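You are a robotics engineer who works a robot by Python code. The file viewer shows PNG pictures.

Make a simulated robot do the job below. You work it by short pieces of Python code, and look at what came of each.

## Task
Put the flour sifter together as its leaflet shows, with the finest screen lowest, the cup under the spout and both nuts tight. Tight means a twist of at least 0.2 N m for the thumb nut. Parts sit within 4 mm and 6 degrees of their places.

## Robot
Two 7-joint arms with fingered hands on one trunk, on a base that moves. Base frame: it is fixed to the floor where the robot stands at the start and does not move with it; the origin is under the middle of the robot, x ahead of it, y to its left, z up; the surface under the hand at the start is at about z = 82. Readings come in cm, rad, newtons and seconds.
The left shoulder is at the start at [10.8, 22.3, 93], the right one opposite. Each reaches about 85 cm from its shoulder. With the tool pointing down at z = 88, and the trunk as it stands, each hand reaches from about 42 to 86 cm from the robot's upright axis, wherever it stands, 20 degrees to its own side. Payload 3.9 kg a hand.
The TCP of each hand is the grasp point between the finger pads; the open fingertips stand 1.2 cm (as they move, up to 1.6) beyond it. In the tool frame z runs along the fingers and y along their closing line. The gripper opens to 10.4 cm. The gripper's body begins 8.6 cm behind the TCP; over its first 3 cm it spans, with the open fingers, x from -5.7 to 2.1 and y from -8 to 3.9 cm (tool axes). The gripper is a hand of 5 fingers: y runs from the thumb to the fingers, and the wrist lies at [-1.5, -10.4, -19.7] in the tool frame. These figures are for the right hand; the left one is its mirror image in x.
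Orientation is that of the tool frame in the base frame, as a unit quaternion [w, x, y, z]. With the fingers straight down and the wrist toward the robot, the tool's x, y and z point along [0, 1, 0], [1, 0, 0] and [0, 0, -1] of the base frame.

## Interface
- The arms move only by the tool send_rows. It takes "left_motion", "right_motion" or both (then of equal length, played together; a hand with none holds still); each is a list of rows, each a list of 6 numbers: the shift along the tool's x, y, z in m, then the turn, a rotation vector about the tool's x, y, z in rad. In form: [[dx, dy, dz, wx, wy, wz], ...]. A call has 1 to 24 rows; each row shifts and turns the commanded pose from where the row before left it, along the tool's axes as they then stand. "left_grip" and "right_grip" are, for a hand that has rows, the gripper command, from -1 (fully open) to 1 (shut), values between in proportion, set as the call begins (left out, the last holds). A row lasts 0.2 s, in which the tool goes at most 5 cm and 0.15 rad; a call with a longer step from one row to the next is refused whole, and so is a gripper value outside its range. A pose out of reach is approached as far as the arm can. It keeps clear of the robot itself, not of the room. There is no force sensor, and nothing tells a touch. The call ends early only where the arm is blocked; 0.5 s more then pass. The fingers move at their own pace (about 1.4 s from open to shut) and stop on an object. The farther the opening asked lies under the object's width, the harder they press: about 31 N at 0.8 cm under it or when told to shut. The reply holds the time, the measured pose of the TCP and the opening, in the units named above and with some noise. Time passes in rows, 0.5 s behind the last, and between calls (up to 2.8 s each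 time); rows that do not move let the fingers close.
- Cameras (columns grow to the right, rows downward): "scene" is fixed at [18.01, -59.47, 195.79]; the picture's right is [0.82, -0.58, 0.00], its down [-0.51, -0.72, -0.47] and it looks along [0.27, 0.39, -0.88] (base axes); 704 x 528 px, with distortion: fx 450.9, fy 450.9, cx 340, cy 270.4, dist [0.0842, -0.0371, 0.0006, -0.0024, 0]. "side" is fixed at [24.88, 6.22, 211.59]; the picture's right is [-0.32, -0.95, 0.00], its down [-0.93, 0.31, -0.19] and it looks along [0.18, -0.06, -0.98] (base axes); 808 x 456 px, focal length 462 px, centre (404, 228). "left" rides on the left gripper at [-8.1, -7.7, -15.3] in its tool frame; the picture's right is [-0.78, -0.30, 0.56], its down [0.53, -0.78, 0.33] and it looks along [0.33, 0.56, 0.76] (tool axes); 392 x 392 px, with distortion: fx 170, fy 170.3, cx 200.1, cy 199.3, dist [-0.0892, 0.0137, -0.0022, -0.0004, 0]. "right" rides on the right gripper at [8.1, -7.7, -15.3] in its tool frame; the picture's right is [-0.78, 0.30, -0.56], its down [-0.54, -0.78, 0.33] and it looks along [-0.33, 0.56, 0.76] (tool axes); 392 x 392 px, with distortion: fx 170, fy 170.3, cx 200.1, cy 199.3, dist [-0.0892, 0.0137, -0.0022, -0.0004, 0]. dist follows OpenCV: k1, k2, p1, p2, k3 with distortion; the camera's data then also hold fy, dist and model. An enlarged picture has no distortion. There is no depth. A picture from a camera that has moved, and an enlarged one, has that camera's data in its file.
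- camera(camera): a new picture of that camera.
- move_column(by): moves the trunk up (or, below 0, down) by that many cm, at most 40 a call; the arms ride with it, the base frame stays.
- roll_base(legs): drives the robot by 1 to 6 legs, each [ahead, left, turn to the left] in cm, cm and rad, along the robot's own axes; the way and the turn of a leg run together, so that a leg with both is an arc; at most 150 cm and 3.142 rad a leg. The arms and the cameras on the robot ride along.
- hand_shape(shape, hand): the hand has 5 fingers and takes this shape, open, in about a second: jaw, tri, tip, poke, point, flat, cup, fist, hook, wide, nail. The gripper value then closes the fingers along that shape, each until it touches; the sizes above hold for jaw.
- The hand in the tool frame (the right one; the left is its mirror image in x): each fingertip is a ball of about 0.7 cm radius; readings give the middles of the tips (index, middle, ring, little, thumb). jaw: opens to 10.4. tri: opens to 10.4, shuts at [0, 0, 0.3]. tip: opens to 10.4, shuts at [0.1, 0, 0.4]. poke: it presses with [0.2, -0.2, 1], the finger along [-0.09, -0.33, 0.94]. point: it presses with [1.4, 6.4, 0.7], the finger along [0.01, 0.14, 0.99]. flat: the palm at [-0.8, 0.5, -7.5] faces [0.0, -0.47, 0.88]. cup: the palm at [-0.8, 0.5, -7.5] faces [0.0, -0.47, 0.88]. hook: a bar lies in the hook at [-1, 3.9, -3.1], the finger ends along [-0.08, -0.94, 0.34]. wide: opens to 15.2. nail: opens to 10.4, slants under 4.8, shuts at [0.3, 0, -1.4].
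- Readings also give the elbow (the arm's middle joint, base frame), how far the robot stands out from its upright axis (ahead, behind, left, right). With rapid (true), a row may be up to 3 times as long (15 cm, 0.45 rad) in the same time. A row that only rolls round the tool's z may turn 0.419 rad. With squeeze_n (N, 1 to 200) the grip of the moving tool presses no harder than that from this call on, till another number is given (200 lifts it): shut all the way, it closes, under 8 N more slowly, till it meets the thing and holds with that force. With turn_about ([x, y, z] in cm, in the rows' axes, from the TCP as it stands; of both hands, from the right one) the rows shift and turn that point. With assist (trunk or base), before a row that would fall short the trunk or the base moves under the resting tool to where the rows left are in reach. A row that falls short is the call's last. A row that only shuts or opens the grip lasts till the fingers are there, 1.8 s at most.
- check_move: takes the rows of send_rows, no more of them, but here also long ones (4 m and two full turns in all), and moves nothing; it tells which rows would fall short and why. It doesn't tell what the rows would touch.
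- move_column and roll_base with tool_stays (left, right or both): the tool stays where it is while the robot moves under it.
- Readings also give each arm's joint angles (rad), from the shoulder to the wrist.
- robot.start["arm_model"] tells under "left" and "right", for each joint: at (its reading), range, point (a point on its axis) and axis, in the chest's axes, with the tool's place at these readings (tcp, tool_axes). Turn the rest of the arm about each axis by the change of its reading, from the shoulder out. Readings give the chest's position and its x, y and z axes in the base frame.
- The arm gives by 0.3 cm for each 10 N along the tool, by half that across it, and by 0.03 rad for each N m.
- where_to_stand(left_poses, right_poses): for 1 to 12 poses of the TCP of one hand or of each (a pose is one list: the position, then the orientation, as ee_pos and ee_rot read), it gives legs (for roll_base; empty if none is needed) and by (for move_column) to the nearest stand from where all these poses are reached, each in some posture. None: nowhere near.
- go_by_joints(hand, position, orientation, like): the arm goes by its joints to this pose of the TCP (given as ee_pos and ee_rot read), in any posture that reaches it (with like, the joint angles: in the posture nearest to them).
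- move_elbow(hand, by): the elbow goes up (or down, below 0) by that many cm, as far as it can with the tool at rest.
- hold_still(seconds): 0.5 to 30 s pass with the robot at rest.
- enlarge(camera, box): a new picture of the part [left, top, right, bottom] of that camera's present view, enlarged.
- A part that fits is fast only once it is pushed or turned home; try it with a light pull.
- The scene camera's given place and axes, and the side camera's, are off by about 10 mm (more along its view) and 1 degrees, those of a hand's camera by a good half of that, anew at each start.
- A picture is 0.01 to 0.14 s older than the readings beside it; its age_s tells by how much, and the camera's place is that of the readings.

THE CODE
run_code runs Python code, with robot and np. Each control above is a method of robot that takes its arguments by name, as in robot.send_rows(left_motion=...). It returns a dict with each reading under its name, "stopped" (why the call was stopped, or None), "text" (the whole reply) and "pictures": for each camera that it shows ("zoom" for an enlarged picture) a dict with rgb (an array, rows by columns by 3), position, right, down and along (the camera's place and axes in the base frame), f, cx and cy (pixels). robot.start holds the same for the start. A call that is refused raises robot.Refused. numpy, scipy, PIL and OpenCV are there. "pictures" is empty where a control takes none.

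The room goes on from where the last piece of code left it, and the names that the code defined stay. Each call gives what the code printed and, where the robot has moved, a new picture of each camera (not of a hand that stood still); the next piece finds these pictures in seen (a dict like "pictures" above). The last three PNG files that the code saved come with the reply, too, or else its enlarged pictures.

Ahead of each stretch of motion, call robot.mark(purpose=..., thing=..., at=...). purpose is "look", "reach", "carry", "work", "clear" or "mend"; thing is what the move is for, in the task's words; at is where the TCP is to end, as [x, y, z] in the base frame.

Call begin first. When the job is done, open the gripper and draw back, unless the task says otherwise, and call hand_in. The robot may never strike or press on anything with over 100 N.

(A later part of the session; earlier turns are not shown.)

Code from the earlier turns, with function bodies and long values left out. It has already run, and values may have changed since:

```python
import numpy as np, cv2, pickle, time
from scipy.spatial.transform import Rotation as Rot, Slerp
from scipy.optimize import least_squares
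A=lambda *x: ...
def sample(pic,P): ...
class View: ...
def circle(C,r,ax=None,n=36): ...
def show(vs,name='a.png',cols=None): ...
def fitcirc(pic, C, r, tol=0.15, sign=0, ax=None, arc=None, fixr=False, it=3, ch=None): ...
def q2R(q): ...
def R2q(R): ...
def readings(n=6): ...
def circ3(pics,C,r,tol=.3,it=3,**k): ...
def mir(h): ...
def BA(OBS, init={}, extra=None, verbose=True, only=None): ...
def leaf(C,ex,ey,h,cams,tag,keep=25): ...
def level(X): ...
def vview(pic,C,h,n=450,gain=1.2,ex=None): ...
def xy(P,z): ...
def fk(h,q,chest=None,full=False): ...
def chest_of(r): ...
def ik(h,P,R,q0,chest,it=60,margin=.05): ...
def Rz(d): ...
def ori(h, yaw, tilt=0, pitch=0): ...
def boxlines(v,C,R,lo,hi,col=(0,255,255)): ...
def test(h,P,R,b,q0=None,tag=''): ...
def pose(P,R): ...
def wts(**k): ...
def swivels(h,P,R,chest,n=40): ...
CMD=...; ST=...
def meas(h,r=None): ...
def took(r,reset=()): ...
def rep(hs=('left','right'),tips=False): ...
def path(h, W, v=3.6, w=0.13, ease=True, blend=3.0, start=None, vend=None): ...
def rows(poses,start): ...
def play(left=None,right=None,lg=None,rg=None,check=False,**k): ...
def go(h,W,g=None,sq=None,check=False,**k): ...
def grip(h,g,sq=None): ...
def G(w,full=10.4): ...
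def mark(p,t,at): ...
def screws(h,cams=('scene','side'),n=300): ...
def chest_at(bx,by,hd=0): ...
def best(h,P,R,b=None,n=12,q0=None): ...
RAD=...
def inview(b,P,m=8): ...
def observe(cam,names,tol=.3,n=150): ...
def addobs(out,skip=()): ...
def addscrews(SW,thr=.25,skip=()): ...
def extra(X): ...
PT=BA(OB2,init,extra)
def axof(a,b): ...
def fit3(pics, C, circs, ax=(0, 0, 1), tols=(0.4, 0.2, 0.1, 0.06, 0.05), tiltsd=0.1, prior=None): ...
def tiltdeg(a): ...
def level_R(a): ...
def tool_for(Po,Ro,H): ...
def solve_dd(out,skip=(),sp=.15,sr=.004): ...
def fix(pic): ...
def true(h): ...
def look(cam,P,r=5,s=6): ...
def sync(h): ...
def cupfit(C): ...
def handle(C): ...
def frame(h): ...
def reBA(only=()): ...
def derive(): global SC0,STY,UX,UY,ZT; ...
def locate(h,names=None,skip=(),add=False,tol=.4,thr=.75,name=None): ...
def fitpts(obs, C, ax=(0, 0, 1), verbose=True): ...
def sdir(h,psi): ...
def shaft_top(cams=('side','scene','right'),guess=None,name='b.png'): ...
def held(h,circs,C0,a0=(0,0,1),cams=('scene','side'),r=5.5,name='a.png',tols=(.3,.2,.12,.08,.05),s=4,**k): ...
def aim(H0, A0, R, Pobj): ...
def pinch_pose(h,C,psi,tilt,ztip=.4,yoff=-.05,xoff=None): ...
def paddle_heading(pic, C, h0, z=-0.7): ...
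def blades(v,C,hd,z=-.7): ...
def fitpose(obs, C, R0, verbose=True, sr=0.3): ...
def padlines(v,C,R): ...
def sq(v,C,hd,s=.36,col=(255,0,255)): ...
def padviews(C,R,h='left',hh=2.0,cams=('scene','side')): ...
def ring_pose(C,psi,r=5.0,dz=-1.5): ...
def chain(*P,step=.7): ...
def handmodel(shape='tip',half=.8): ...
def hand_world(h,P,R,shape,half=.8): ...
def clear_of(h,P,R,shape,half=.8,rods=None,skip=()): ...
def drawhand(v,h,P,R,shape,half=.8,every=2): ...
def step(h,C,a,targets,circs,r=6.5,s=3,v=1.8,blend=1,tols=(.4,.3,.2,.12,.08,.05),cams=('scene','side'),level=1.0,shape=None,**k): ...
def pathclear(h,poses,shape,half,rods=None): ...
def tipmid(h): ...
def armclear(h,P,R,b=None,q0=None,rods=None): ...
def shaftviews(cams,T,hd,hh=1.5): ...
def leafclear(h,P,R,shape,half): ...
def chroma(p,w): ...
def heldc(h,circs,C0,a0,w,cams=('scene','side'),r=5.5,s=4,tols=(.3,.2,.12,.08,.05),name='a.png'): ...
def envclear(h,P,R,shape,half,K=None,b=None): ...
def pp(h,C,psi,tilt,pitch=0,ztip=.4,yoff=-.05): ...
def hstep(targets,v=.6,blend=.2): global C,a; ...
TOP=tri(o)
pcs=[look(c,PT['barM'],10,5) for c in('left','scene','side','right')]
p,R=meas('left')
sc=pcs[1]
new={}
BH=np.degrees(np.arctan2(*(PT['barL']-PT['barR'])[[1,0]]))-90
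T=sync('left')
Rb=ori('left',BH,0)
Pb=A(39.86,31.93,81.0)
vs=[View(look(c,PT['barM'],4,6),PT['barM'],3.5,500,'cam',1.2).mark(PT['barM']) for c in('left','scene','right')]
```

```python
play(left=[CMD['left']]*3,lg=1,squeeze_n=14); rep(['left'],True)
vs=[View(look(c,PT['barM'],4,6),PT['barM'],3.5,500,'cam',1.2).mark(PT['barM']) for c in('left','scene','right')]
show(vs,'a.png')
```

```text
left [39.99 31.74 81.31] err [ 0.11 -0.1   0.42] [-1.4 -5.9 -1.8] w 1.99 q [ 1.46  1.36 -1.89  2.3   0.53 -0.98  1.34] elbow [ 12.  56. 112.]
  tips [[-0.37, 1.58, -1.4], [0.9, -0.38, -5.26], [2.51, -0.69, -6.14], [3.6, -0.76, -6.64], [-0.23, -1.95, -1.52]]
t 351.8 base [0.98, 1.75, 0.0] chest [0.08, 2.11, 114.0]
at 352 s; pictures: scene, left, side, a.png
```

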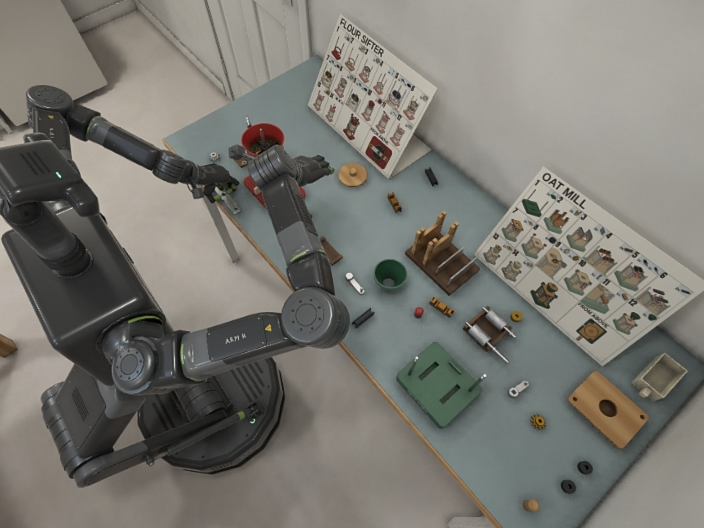

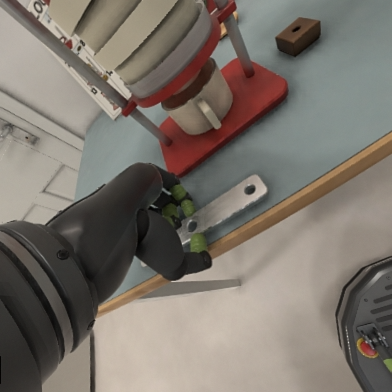

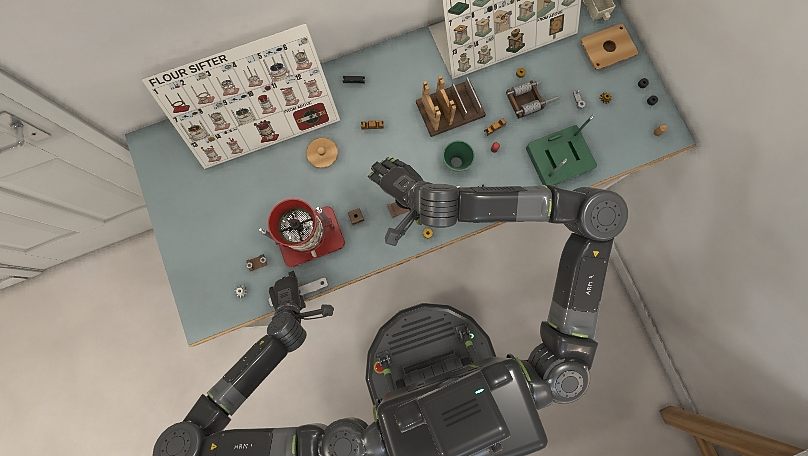

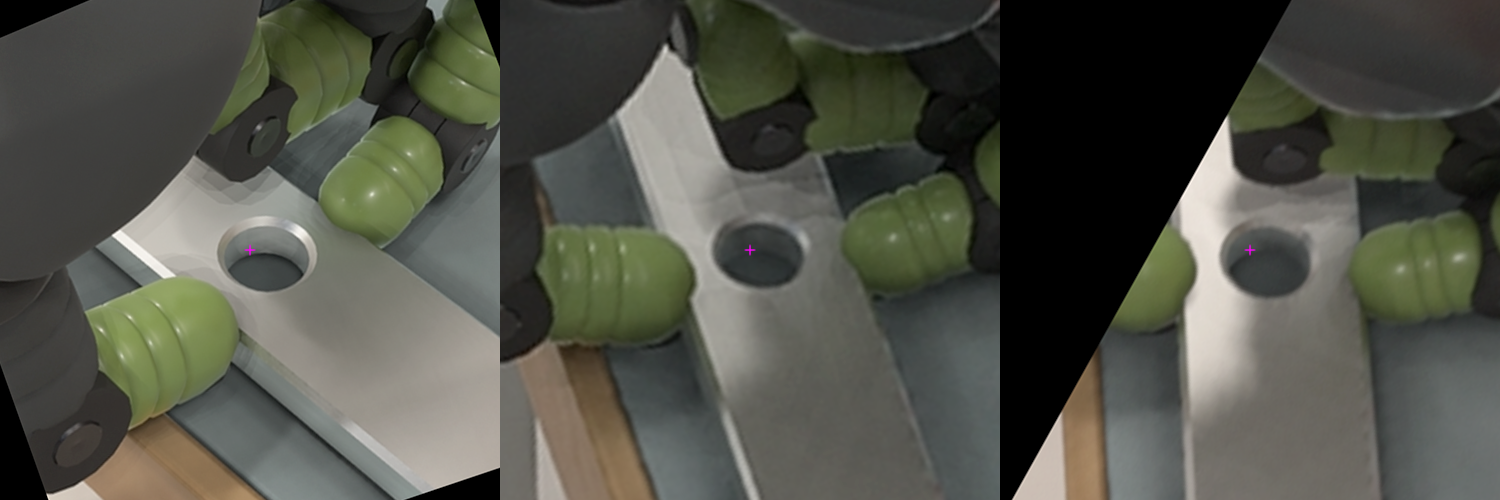

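```python
p,R=CMD['left']
play(left=[(p+A(0,0,z),R) for z in(.5,1.1,1.8,2.5,2.9)]); rep(['left'],True)
p,R=meas('left')
vs=[View(look(c,p,9,5),p+A(0,0,1.4),9,600,'cam',1.2) for c in('left','scene','right')]
show(vs,'a.png')
```

```text
left [40.07 31.79 83.91] err [ 0.19 -0.05  0.12] [-1.5 -3.1  3.8] w 1.71 q [ 1.52  1.39 -1.84  2.33  0.64 -1.02  1.27] elbow [ 12.  56. 112.]
  tips [[-0.36, 1.62, -1.26], [0.87, -0.43, -5.95], [2.53, -0.46, -6.66], [3.72, -0.57, -7.11], [-0.31, -1.71, -1.55]]
t 353.4 base [0.99, 1.75, -0.002] chest [0.21, 2.18, 113.95]
at 353 s; pictures: scene, left, side, a.png
```

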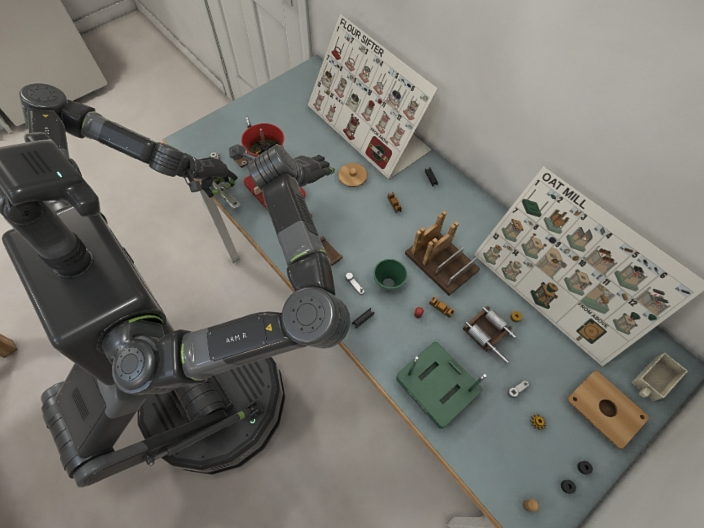

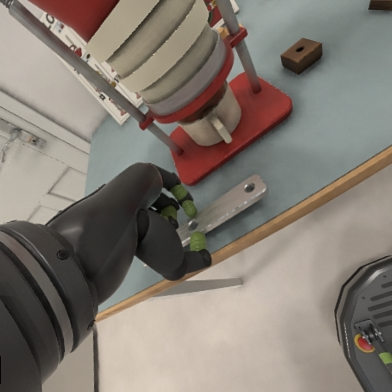

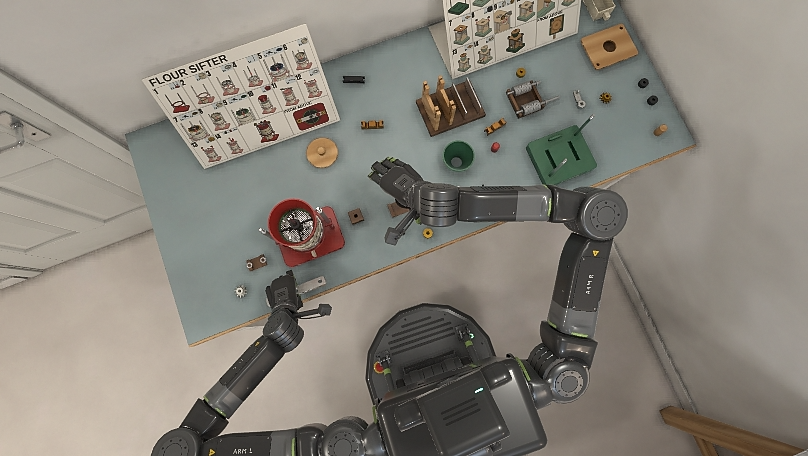

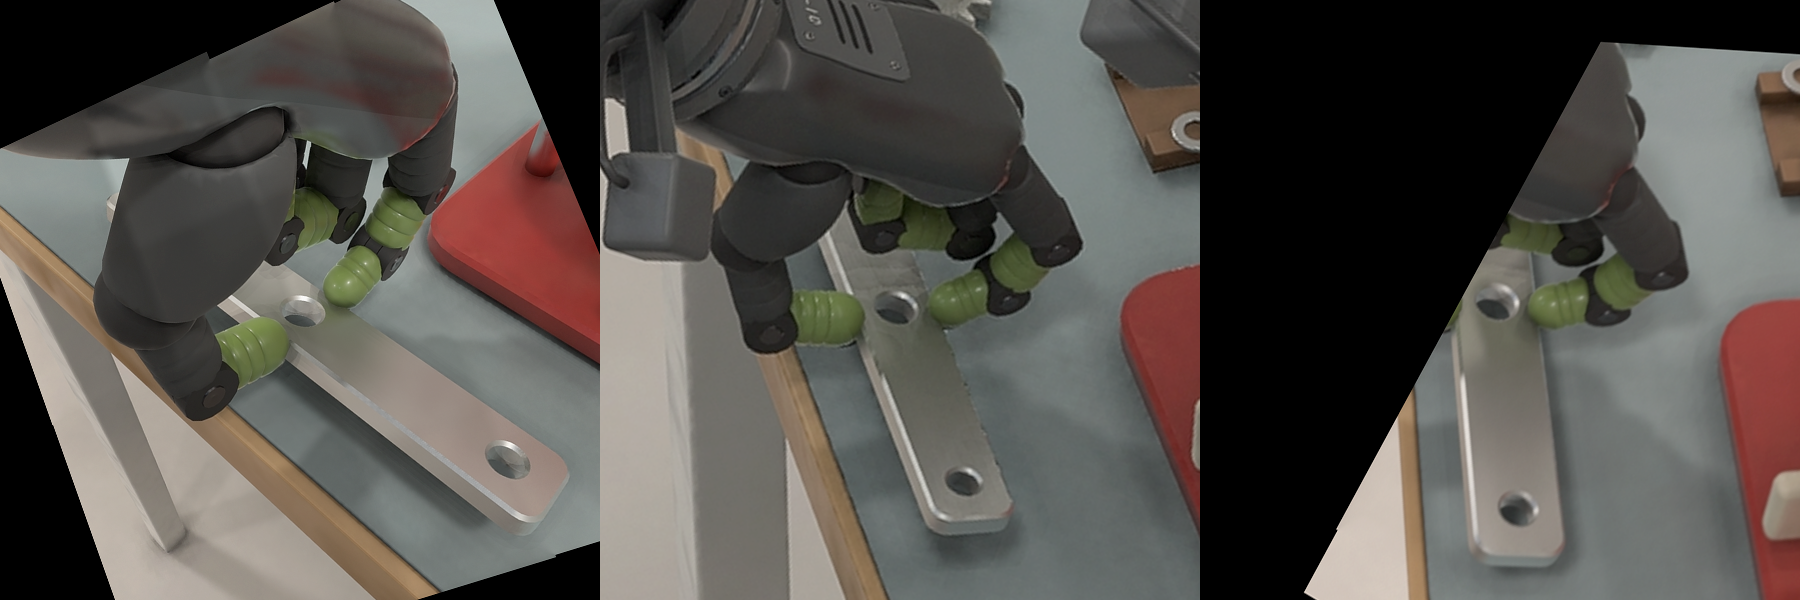

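```python
Cb=p+R@A(-.33,0,-1.4)
vs=[View(look(c,Cb,4,6),Cb,2.6,600,'cam',1.3) for c in('left','scene','right')]
show(vs,'a.png')
Ce=Cb+A(0,-7.4,0)
ve=[View(look(c,Ce,3,6),Ce,2.2,450,'cam',1.3) for c in('left','scene','right','side')]
show(ve,'b.png')
```

```text
at 353 s; pictures: a.png, b.png
```

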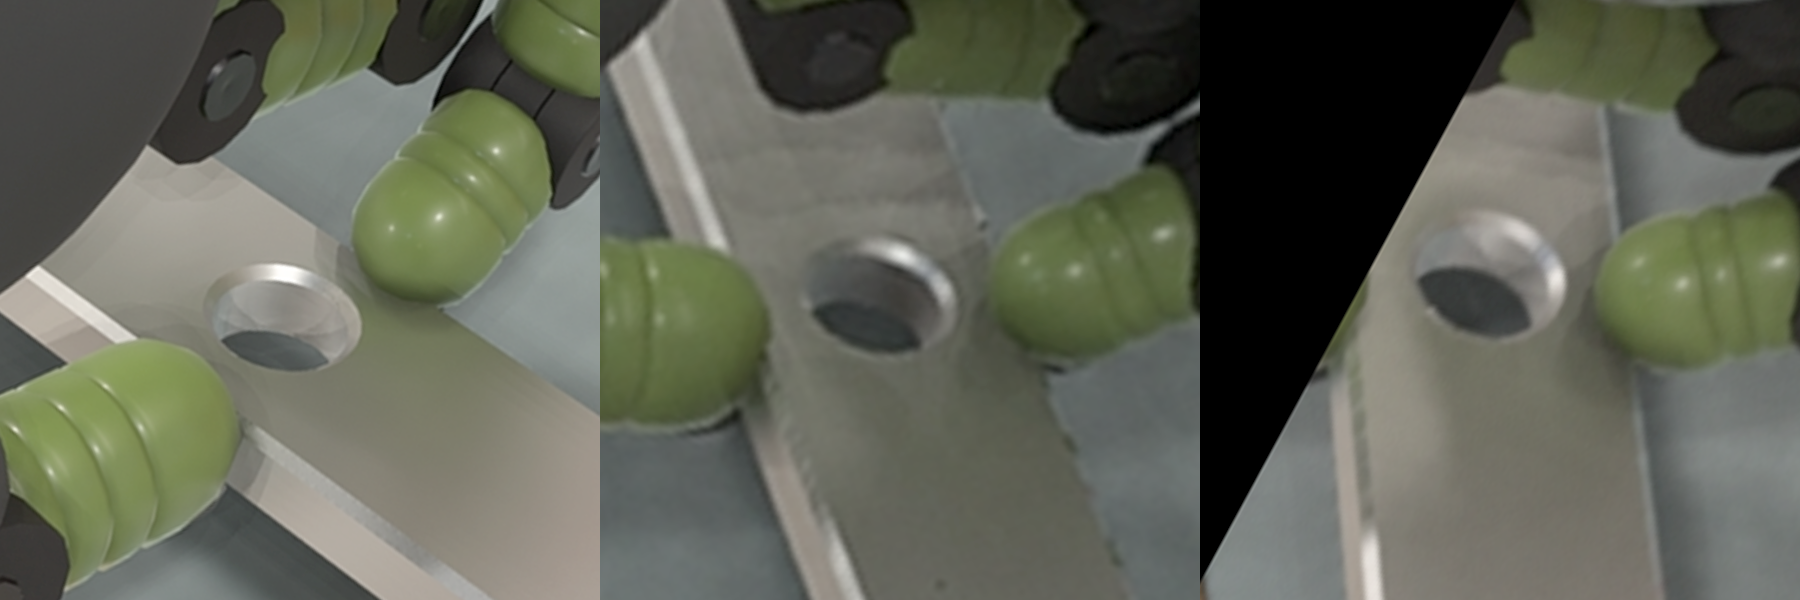

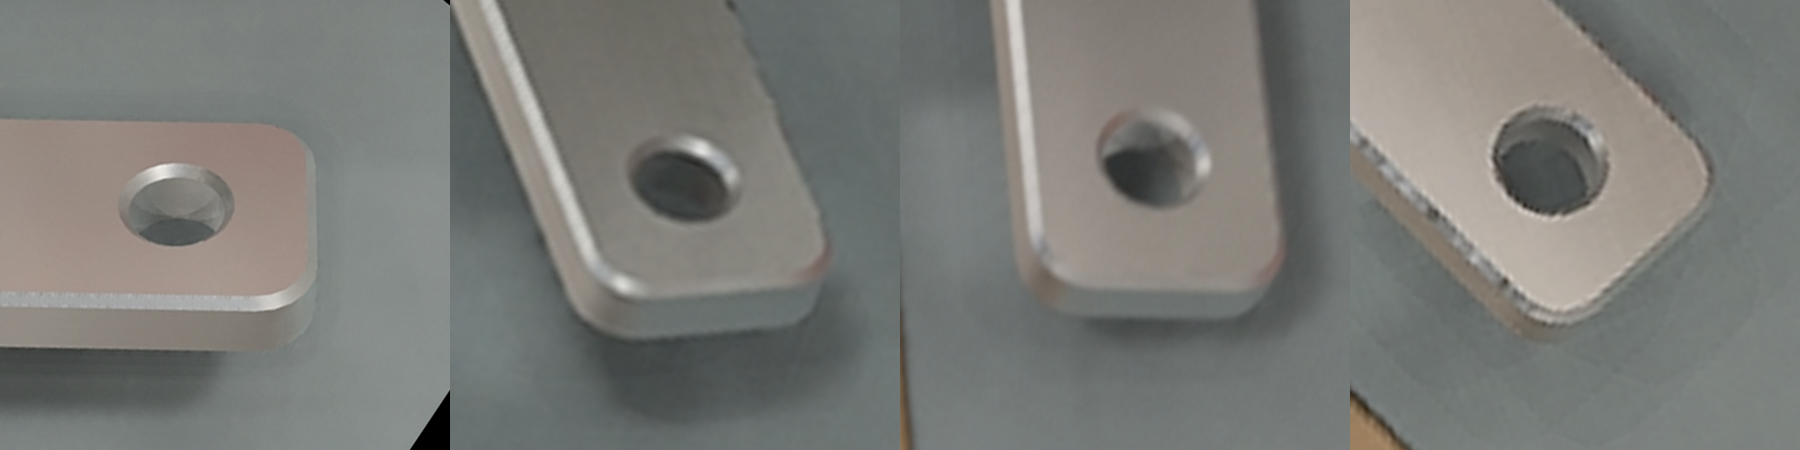

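```python
def fitcurves(obs,C,R0,verbose=True,sr=.5):
    # obs: (view,[(u,v)..],model polyline or single point)
    def res(x):
        R=Rot.from_rotvec(x[3:]).as_matrix()@R0; r=[]
        for v,pts,M in obs:
            U=v.uv(x[:3]+np.atleast_2d(M)@R.T)
            for q in pts:
                if len(U)==1: r+=list((A(q)-U[0])/v.k); continue
                j=int(np.clip(np.linalg.norm(U-A(q),axis=1).argmin(),1,len(U)-2)); t=U[j+1]-U[j-1]; t/=np.linalg.norm(t); w=A(q)-U[j]; r.append((t[0]*w[1]-t[1]*w[0])/v.k)
        return np.r_[r,x[3:]*.02/sr]
    s=least_squares(res,np.r_[C,1e-3,1e-3,1e-3],loss='soft_l1',f_scale=.04,diff_step=1e-5,x_scale=[1,1,1,.1,.1,.1]); R=Rot.from_rotvec(s.x[3:]).as_matrix()@R0
    if verbose: print('pose',s.x[:3],'tilt',tiltdeg(R[:,2]),'heading',round(np.degrees(np.arctan2(-R[0,1],R[1,1])),1),'res',np.round(s.fun[:-3],2))
    return s.x[:3],R
cM=circle(A(0,0,0),.70,None,360); cR=circle(A(0,-7,0),.58,None,360); cL=circle(A(0,7,0),.58,None,360)
def edge(x,z=0): return A([[x,y,z] for y in np.linspace(-8.4,8.4,300)])
def barlines(v,C,R):
    for M in(cM,cR,cL): v.line(C+M[::10]@R.T,(255,0,255),True)
    for z in(0,-.8): v.line(C+A([[x,y,z] for x,y in((1.2,8.35),(1.2,-8.35),(-1.2,-8.35),(-1.2,8.35))])@R.T,(0,255,255),True)
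    return v
locate('right',['washR','nut1','cap','postR'])
ob=[(vs[0],[(203,312),(362,322),(280,264),(286,371)],cM),(vs[1],[(200,287),(358,300),(272,235),(285,353)],cM),(vs[2],[(213,268),(366,280),(283,210),(297,339)],cM),
(ve[0],[(176.5,204.5)],A(0,-7,0)),(ve[1],[(235,178)],A(0,-7,0)),(ve[2],[(253,159)],A(0,-7,0)),(ve[3],[(200,160)],A(0,-7,0)),
(ve[0],[(20,292),(240,295)],edge(-1.15)),(ve[0],[(20,120),(240,124)],edge(1.15)),(vs[0],[(400,525),(60,282)],edge(-1.15)),(vs[0],[(560,387),(240,196)],edge(1.15))]
C,Rbar=fitcurves(ob,Cb,Rz(1))
tp=p+A(ST['r']['left_fingertips'])[[0,4]]@R.T; print('tips in bar frame',(tp+A(0,.09,.1)-C)@Rbar)
show([barlines(View(x.pic,Cb,2.6,500,'cam',1.3),C,Rbar) for x in vs]+[barlines(View(x.pic,Ce,2.2,500,'cam',1.3),C,Rbar) for x in ve[:3]],'a.png',3)
```

```text
right dd [ 0.01 -0.11 -0.09] [ 0.2  1.3 -0.7] tcp off [-0.02 -0.11 -0.11] {'washR': 0.0, 'nut1': 0.01, 'cap': 0.01, 'postR': 0.01}
pose [39.964 31.72  85.098] tilt [12.34  1.26] heading 3.1 res [-0.08  0.11 -0.07  0.08  0.02 -0.01  0.03 -0.01 -0.03  0.04  0.13 -0.15  0.16  0.01 -0.    0.01  0.03 -0.11 -0.01  0.01 -0.02 -0.01 -0.   -0.    0.01 -0.04
  0.01 -0.16]
tips in bar frame [[ 1.641 -0.255  0.54 ]
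 [-1.669 -0.101  0.102]]
at 353 s; pictures: a.png
```

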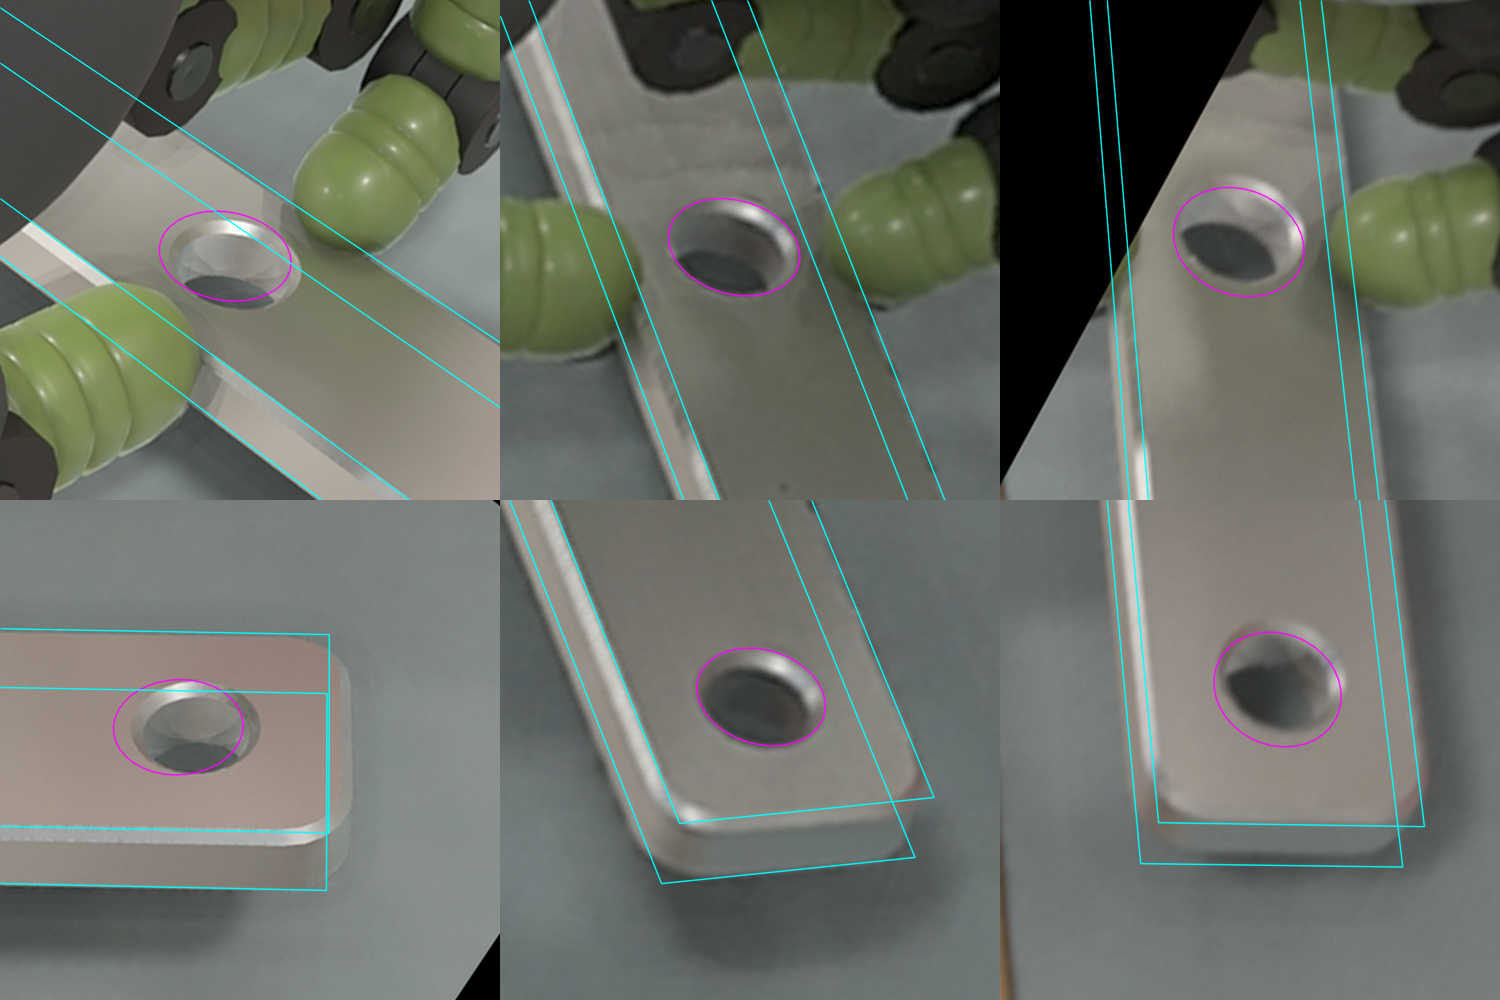

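```python
p,R=meas('left'); CMD['left']=(p,R)
HOLD=(R.T@(C-(p+A(0,.09,.1))),R.T@Rbar)
PM=(PT['postL']+PT['postR'])/2; PH=np.degrees(np.arctan2(*(PT['postL']-PT['postR'])[[1,0]]))-90; print(PM,PH,np.linalg.norm(PT['postL']-PT['postR']))
Ry=lambda d:Rot.from_euler('y',d,degrees=True).as_matrix()
Ro=Rz(PH)@Ry(4)
Ph,Rh=tool_for(xy(PM,108.7),Ro,HOLD); print(Ph)
mark('carry','bridge bar',Ph+A(0,0,-4.2))
W=[(A(42.3,31.8,90),R),(A(43.8,30.5,103),Rh),(A(45,28,109.5),Rh),(Ph+A(-1,.3,1.8),Rh),(Ph,Rh)]
print(go('left',W,check=True))
go('left',W,v=2.0,blend=2); rep(['left'],True)
locate('left'); locate('right'); p,R=true('left'); C=p+R@HOLD[0]; Rbar=R@HOLD[1]
def barviews(C,Rbar,cams=('left','scene','side','right'),hh=1.8,n=330):
    V={}
    for c in cams:
        for k,y in(('L',7),('M',0),('R',-7)):
            P=C+Rbar@A(0,y,0); V[c,k]=barlines(View(look(c,P,hh+.6),P,hh,n,'cam',1.3),C,Rbar).mark(A([PT['postL'],TOP,PT['postR']]),(255,255,0))
    show([V[c,k] for k in'LMR' for c in cams],'a.png',len(cams)); return V
V=barviews(C,Rbar)
```

```text
[ 53.696  24.377 106.359] 2.7961761378692955 13.997150633288333
[ 53.96   24.555 107.642]
every row is in reach
left fingertips at the last pose, as now bent (base frame): [[55.5, 24.3, 109.0], [52.9, 25.5, 113.4], [52.6, 27.0, 114.1], [52.4, 28.2, 114.6], [52.0, 24.3, 108.8]]
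left [ 54.09  24.35 107.64] err [ 0.13 -0.2  -0.  ] [-2.1  1.6  3.7] w 1.72 q [ 1.93  0.96 -1.57  1.96  1.13 -1.34  1.07] elbow [ 24.  50. 120.]
  tips [[-0.3, 1.64, -1.29], [0.87, -0.43, -5.95], [2.53, -0.46, -6.66], [3.72, -0.57, -7.11], [-0.18, -1.96, -1.36]]
t 358.2 base [0.99, 1.75, -0.002] chest [0.07, 2.16, 114.54]
left dd [0.05 0.02 0.02] [ 0.9 -1.7 -0.1] tcp off [0.08 0.03 0.05] {'washL': 0.0, 'washR': 0.01}
right dd [ 0.05 -0.13  0.07] [ 0.7 -0.8 -1. ] tcp off [ 0.06 -0.13  0.07] {'postR': 0.0, 'washL': 0.0, 'washR': 0.0, 'nut1': 0.01, 'cap': 0.01}
at 358 s; pictures: scene, left, side, a.png
```

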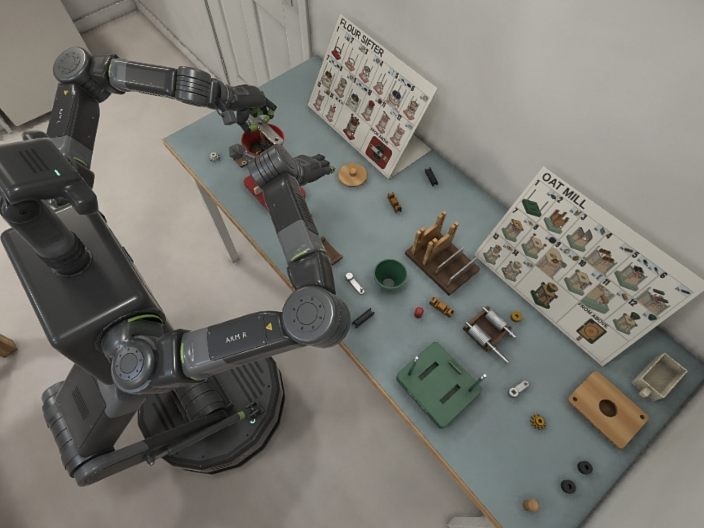

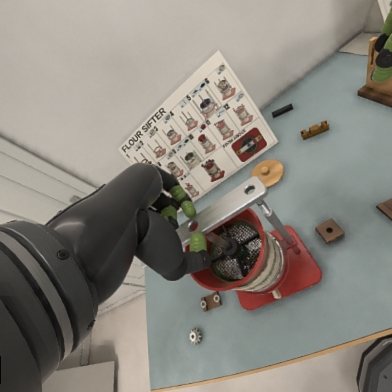

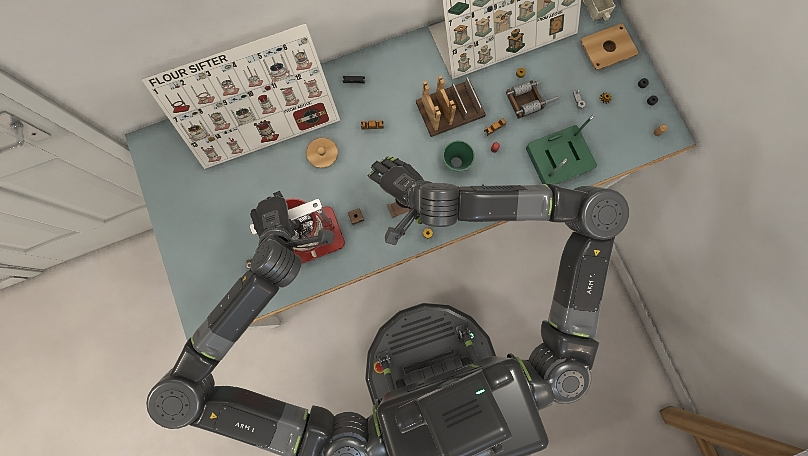

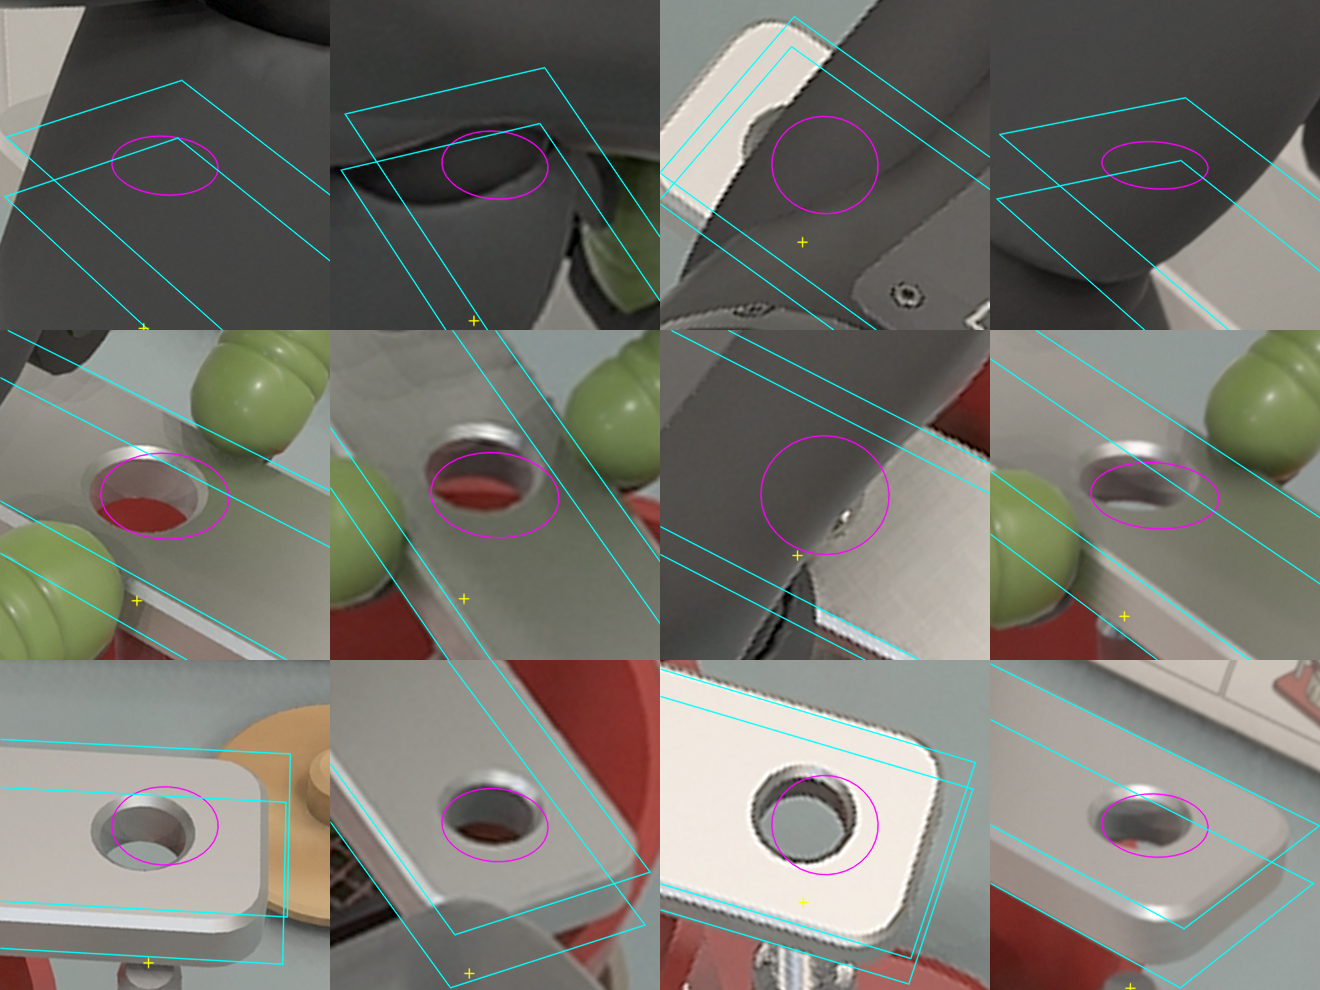

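```python
O0,OR=A(0,0,0),A(0,-7,0)
ob=[(V['left','M'],[(144.5,159)],O0),(V['scene','M'],[(152.5,136)],O0),(V['right','M'],[(147,145)],O0),
(V['left','R'],[(143,172)],OR),(V['scene','R'],[(164,146)],OR),(V['side','R'],[(144,154)],OR),(V['right','R'],[(150,155.5)],OR),
(V['side','L'],[(84,150),(105,112),(130,103)],cL),
(V['left','R'],[(5,85),(200,95)],edge(1.15)),(V['left','R'],[(5,244),(200,253)],edge(-1.15)),(V['left','R'],[(143,134),(143,210)],cR),(V['left','M'],[(144,115),(144,203)],cM),(V['right','M'],[(140,110),(155,180)],cM)]
C,Rbar=fitcurves(ob,C,Rbar)
for y,P in((7,PT['postL']),(0,TOP),(-7,PT['postR'])): print(C+Rbar@A(0,y,-.7)-P)
V=barviews(C,Rbar)
```

```text
pose [ 53.83   24.451 108.874] tilt [ 2.87 -1.93] heading 4.0 res [ 0.01  0.1   0.03 -0.09  0.01 -0.03  0.01  0.05  0.05 -0.12 -0.   -0.03 -0.   -0.08 -0.01 -0.   -0.   -0.02  0.01 -0.03  0.01 -0.06  0.02 -0.09  0.08  0.03
 -0.03]
[-0.05   0.086  2.077]
[0.186 0.096 1.043]
[0.246 0.111 1.557]
at 358 s; pictures: a.png
```

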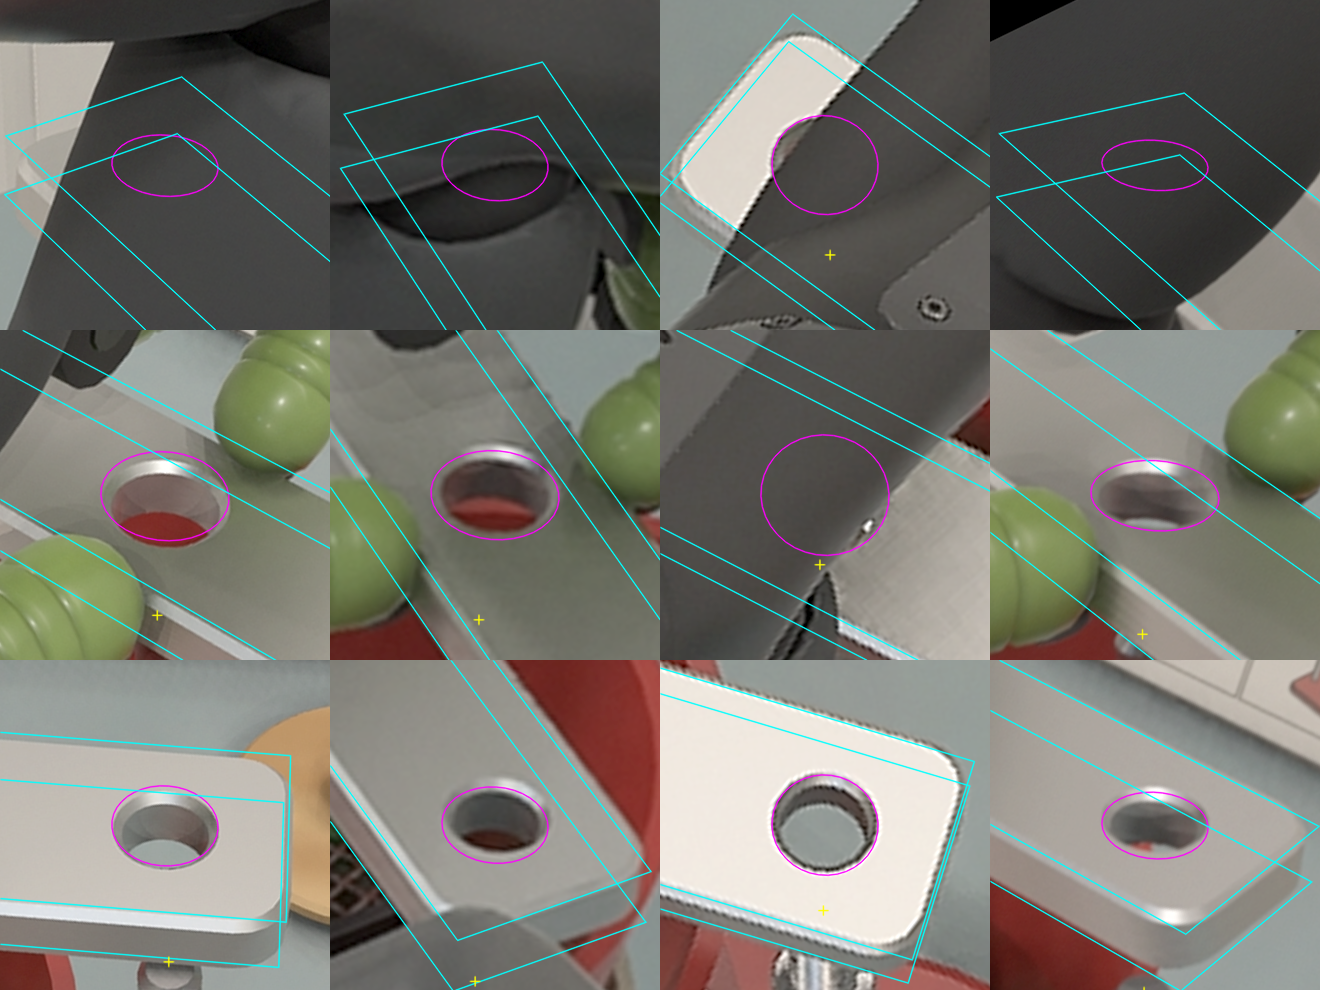

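```python
p,R=true('left'); HOLD=(R.T@(C-p),R.T@Rbar); T=sync('left')
Ro=Rz(PH)@Ry(3)
go('left',[T(*tool_for(xy(PM+A(.02,0,0),z),Ro,HOLD)) for z in(108.2,107.3)],v=.55,blend=.2); rep(['left'],True)
locate('left'); locate('right'); p,R=true('left'); C=p+R@HOLD[0]; Rbar=R@HOLD[1]; print(C)
V=barviews(C,Rbar)
```

```text
left [ 53.98  24.43 105.97] err [ 0.01  0.21 -0.1 ] [3.3 4.2 3. ] w 1.76 q [ 1.89  0.99 -1.57  1.98  1.13 -1.28  1.07] elbow [ 23.  51. 119.]
  tips [[-0.31, 1.5, -1.33], [0.87, -0.43, -5.95], [2.53, -0.46, -6.66], [3.72, -0.57, -7.11], [-0.1, -2.02, -1.44]]
t 359.7 base [0.99, 1.75, -0.002] chest [0.16, 2.19, 114.47]
left dd [-0.01  0.07  0.01] [1.1 0.  1.7] tcp off [-0.02  0.1   0.02] {'washL': 0.01, 'washR': 0.01}
right dd [-0.02 -0.03 -0.05] [-1.4  0.9 -0.8] tcp off [-0.04 -0.06 -0.05] {'washL': 0.0, 'washR': 0.0, 'nut1': 0.0, 'cap': 0.0}
[ 53.634  24.644 107.173]
at 360 s; pictures: scene, left, side, a.png
```

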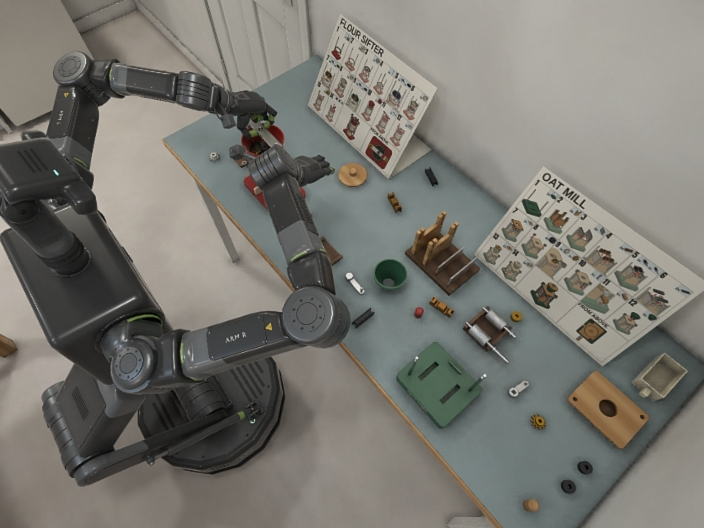

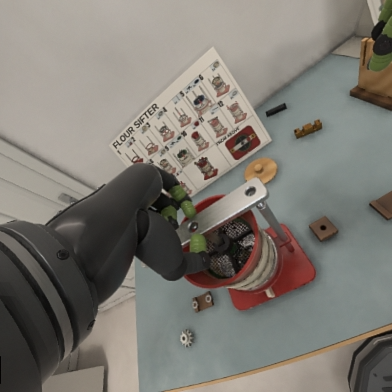

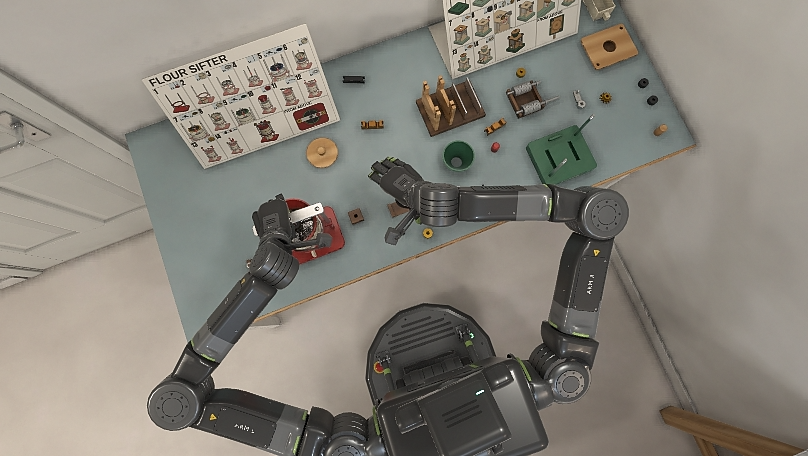

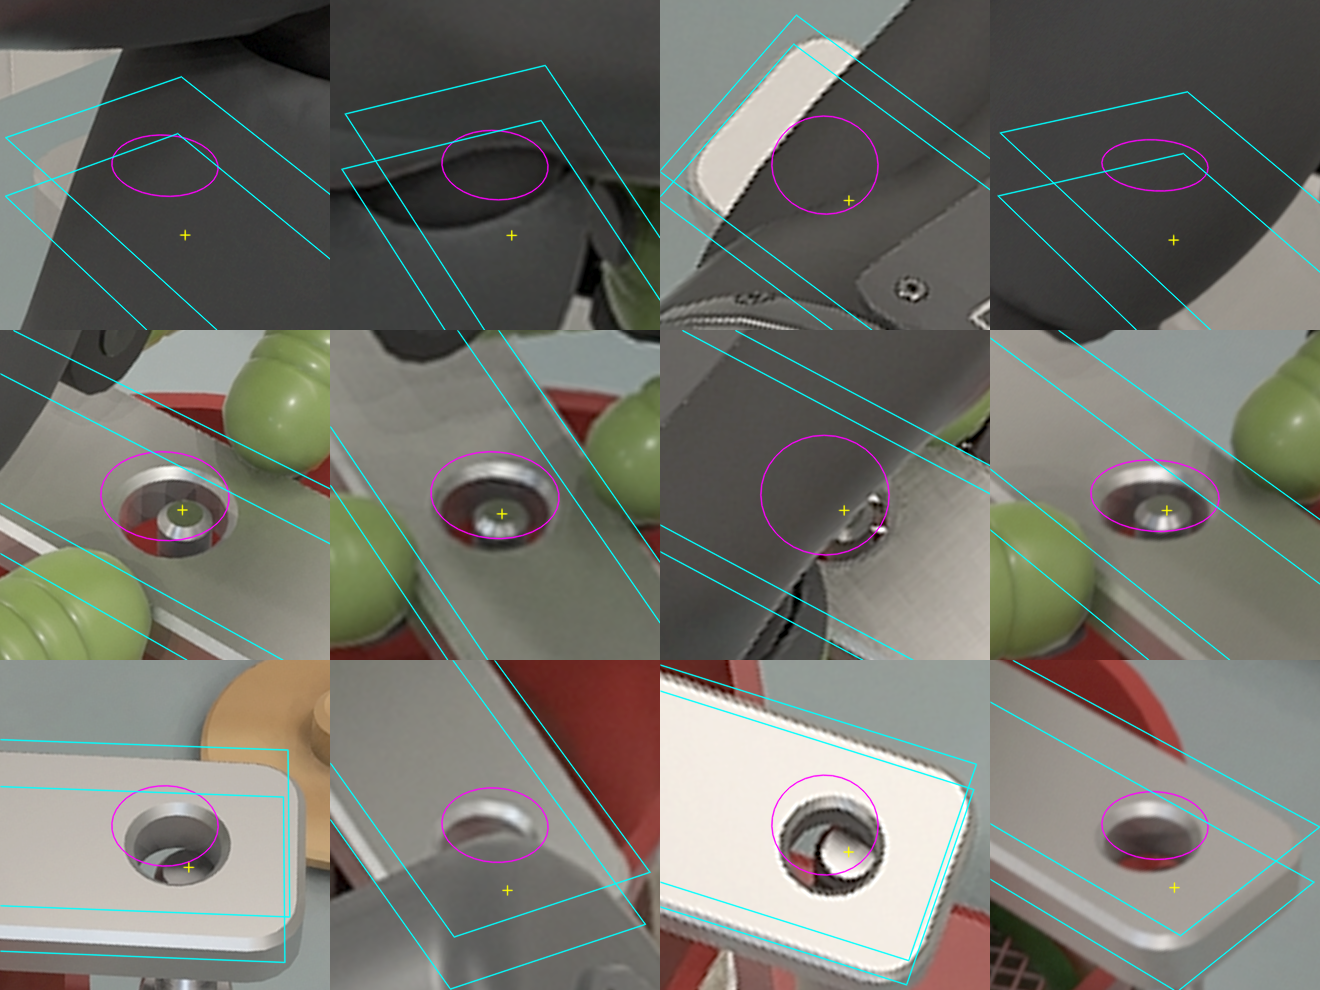

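```python
ob=[(V['left','M'],[(174,180)],O0),(V['scene','M'],[(165,173)],O0),(V['right','M'],[(168,175)],O0),
(V['left','R'],[(177,183)],OR),(V['side','R'],[(173,186)],OR),(V['right','R'],[(158,179)],OR),(V['scene','R'],[(162,135),(108,175)],cR),
(V['side','L'],[(60,105),(95,68)],A([[x,8.25,0] for x in np.linspace(-1,1,100)])),(V['side','L'],[(195,50)],edge(1.15)),(V['side','L'],[(62,222)],edge(-1.15)),
(V['left','R'],[(5,92),(200,101)],edge(1.15)),(V['left','R'],[(5,266),(200,275)],edge(-1.15)),(V['left','R'],[(177,141),(177,225)],cR)]
C,Rbar=fitcurves(ob,C,Rbar)
for y,P in((7,PT['postL']),(0,TOP),(-7,PT['postR'])): print(C+Rbar@A(0,y,-.7)-P)
```

```text
pose [ 53.576  24.546 107.144] tilt [-3.   -1.14] heading 2.4 res [ 0.06  0.07  0.02 -0.01  0.02  0.02  0.04  0.    0.04  0.03 -0.06 -0.06  0.09 -0.02 -0.15 -0.12  0.04 -0.09 -0.03 -0.01 -0.02  0.   -0.01 -0.03]
[-0.037  0.185  0.209]
[ 0.005  0.18  -0.687]
[-0.131  0.18  -0.038]
at 360 s; pictures: none, as the robot has not moved
```

```python
p,R=meas('left'); CMD['left']=(p,R); pt,Rt=true('left'); HOLD=(Rt.T@(C-pt),Rt.T@Rbar)
d=A(.07,-.13,0)
play(left=[(p+d+A(0,0,z),R) for z in(-.05,-.3,-.7,-1.1,-1.5,-1.7)]); rep(['left'],True)
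locate('left'); locate('right'); p,R=true('left'); C=p+R@HOLD[0]; Rbar=R@HOLD[1]; print(C)
V=barviews(C,Rbar)
```

```text
left [ 54.13  24.4  104.27] err [0.08 0.1  0.  ] [-0.9  1.4 -7.2] w 1.77 q [ 1.86  0.99 -1.58  1.99  1.09 -1.26  1.09] elbow [ 23.  51. 119.]
  tips [[-0.31, 1.5, -1.33], [0.87, -0.43, -5.95], [2.53, -0.46, -6.66], [3.72, -0.57, -7.11], [-0.06, -2.02, -1.3]]
t 361.4 base [0.99, 1.75, -0.002] chest [0.17, 2.19, 114.47]
left dd [-0.01  0.02  0.05] [-0.3  1.3  1.4] tcp off [-0.04  0.03  0.03] {'postR': 0.0, 'washL': 0.0, 'washR': 0.01}
right dd [-0.01 -0.02 -0.05] [-1.5  0.7 -0.9] tcp off [-0.03 -0.06 -0.05] {'washL': 0.0, 'washR': 0.01, 'nut1': 0.0, 'cap': 0.0}
[ 53.707  24.454 105.462]
at 361 s; pictures: scene, left, side, a.png
```

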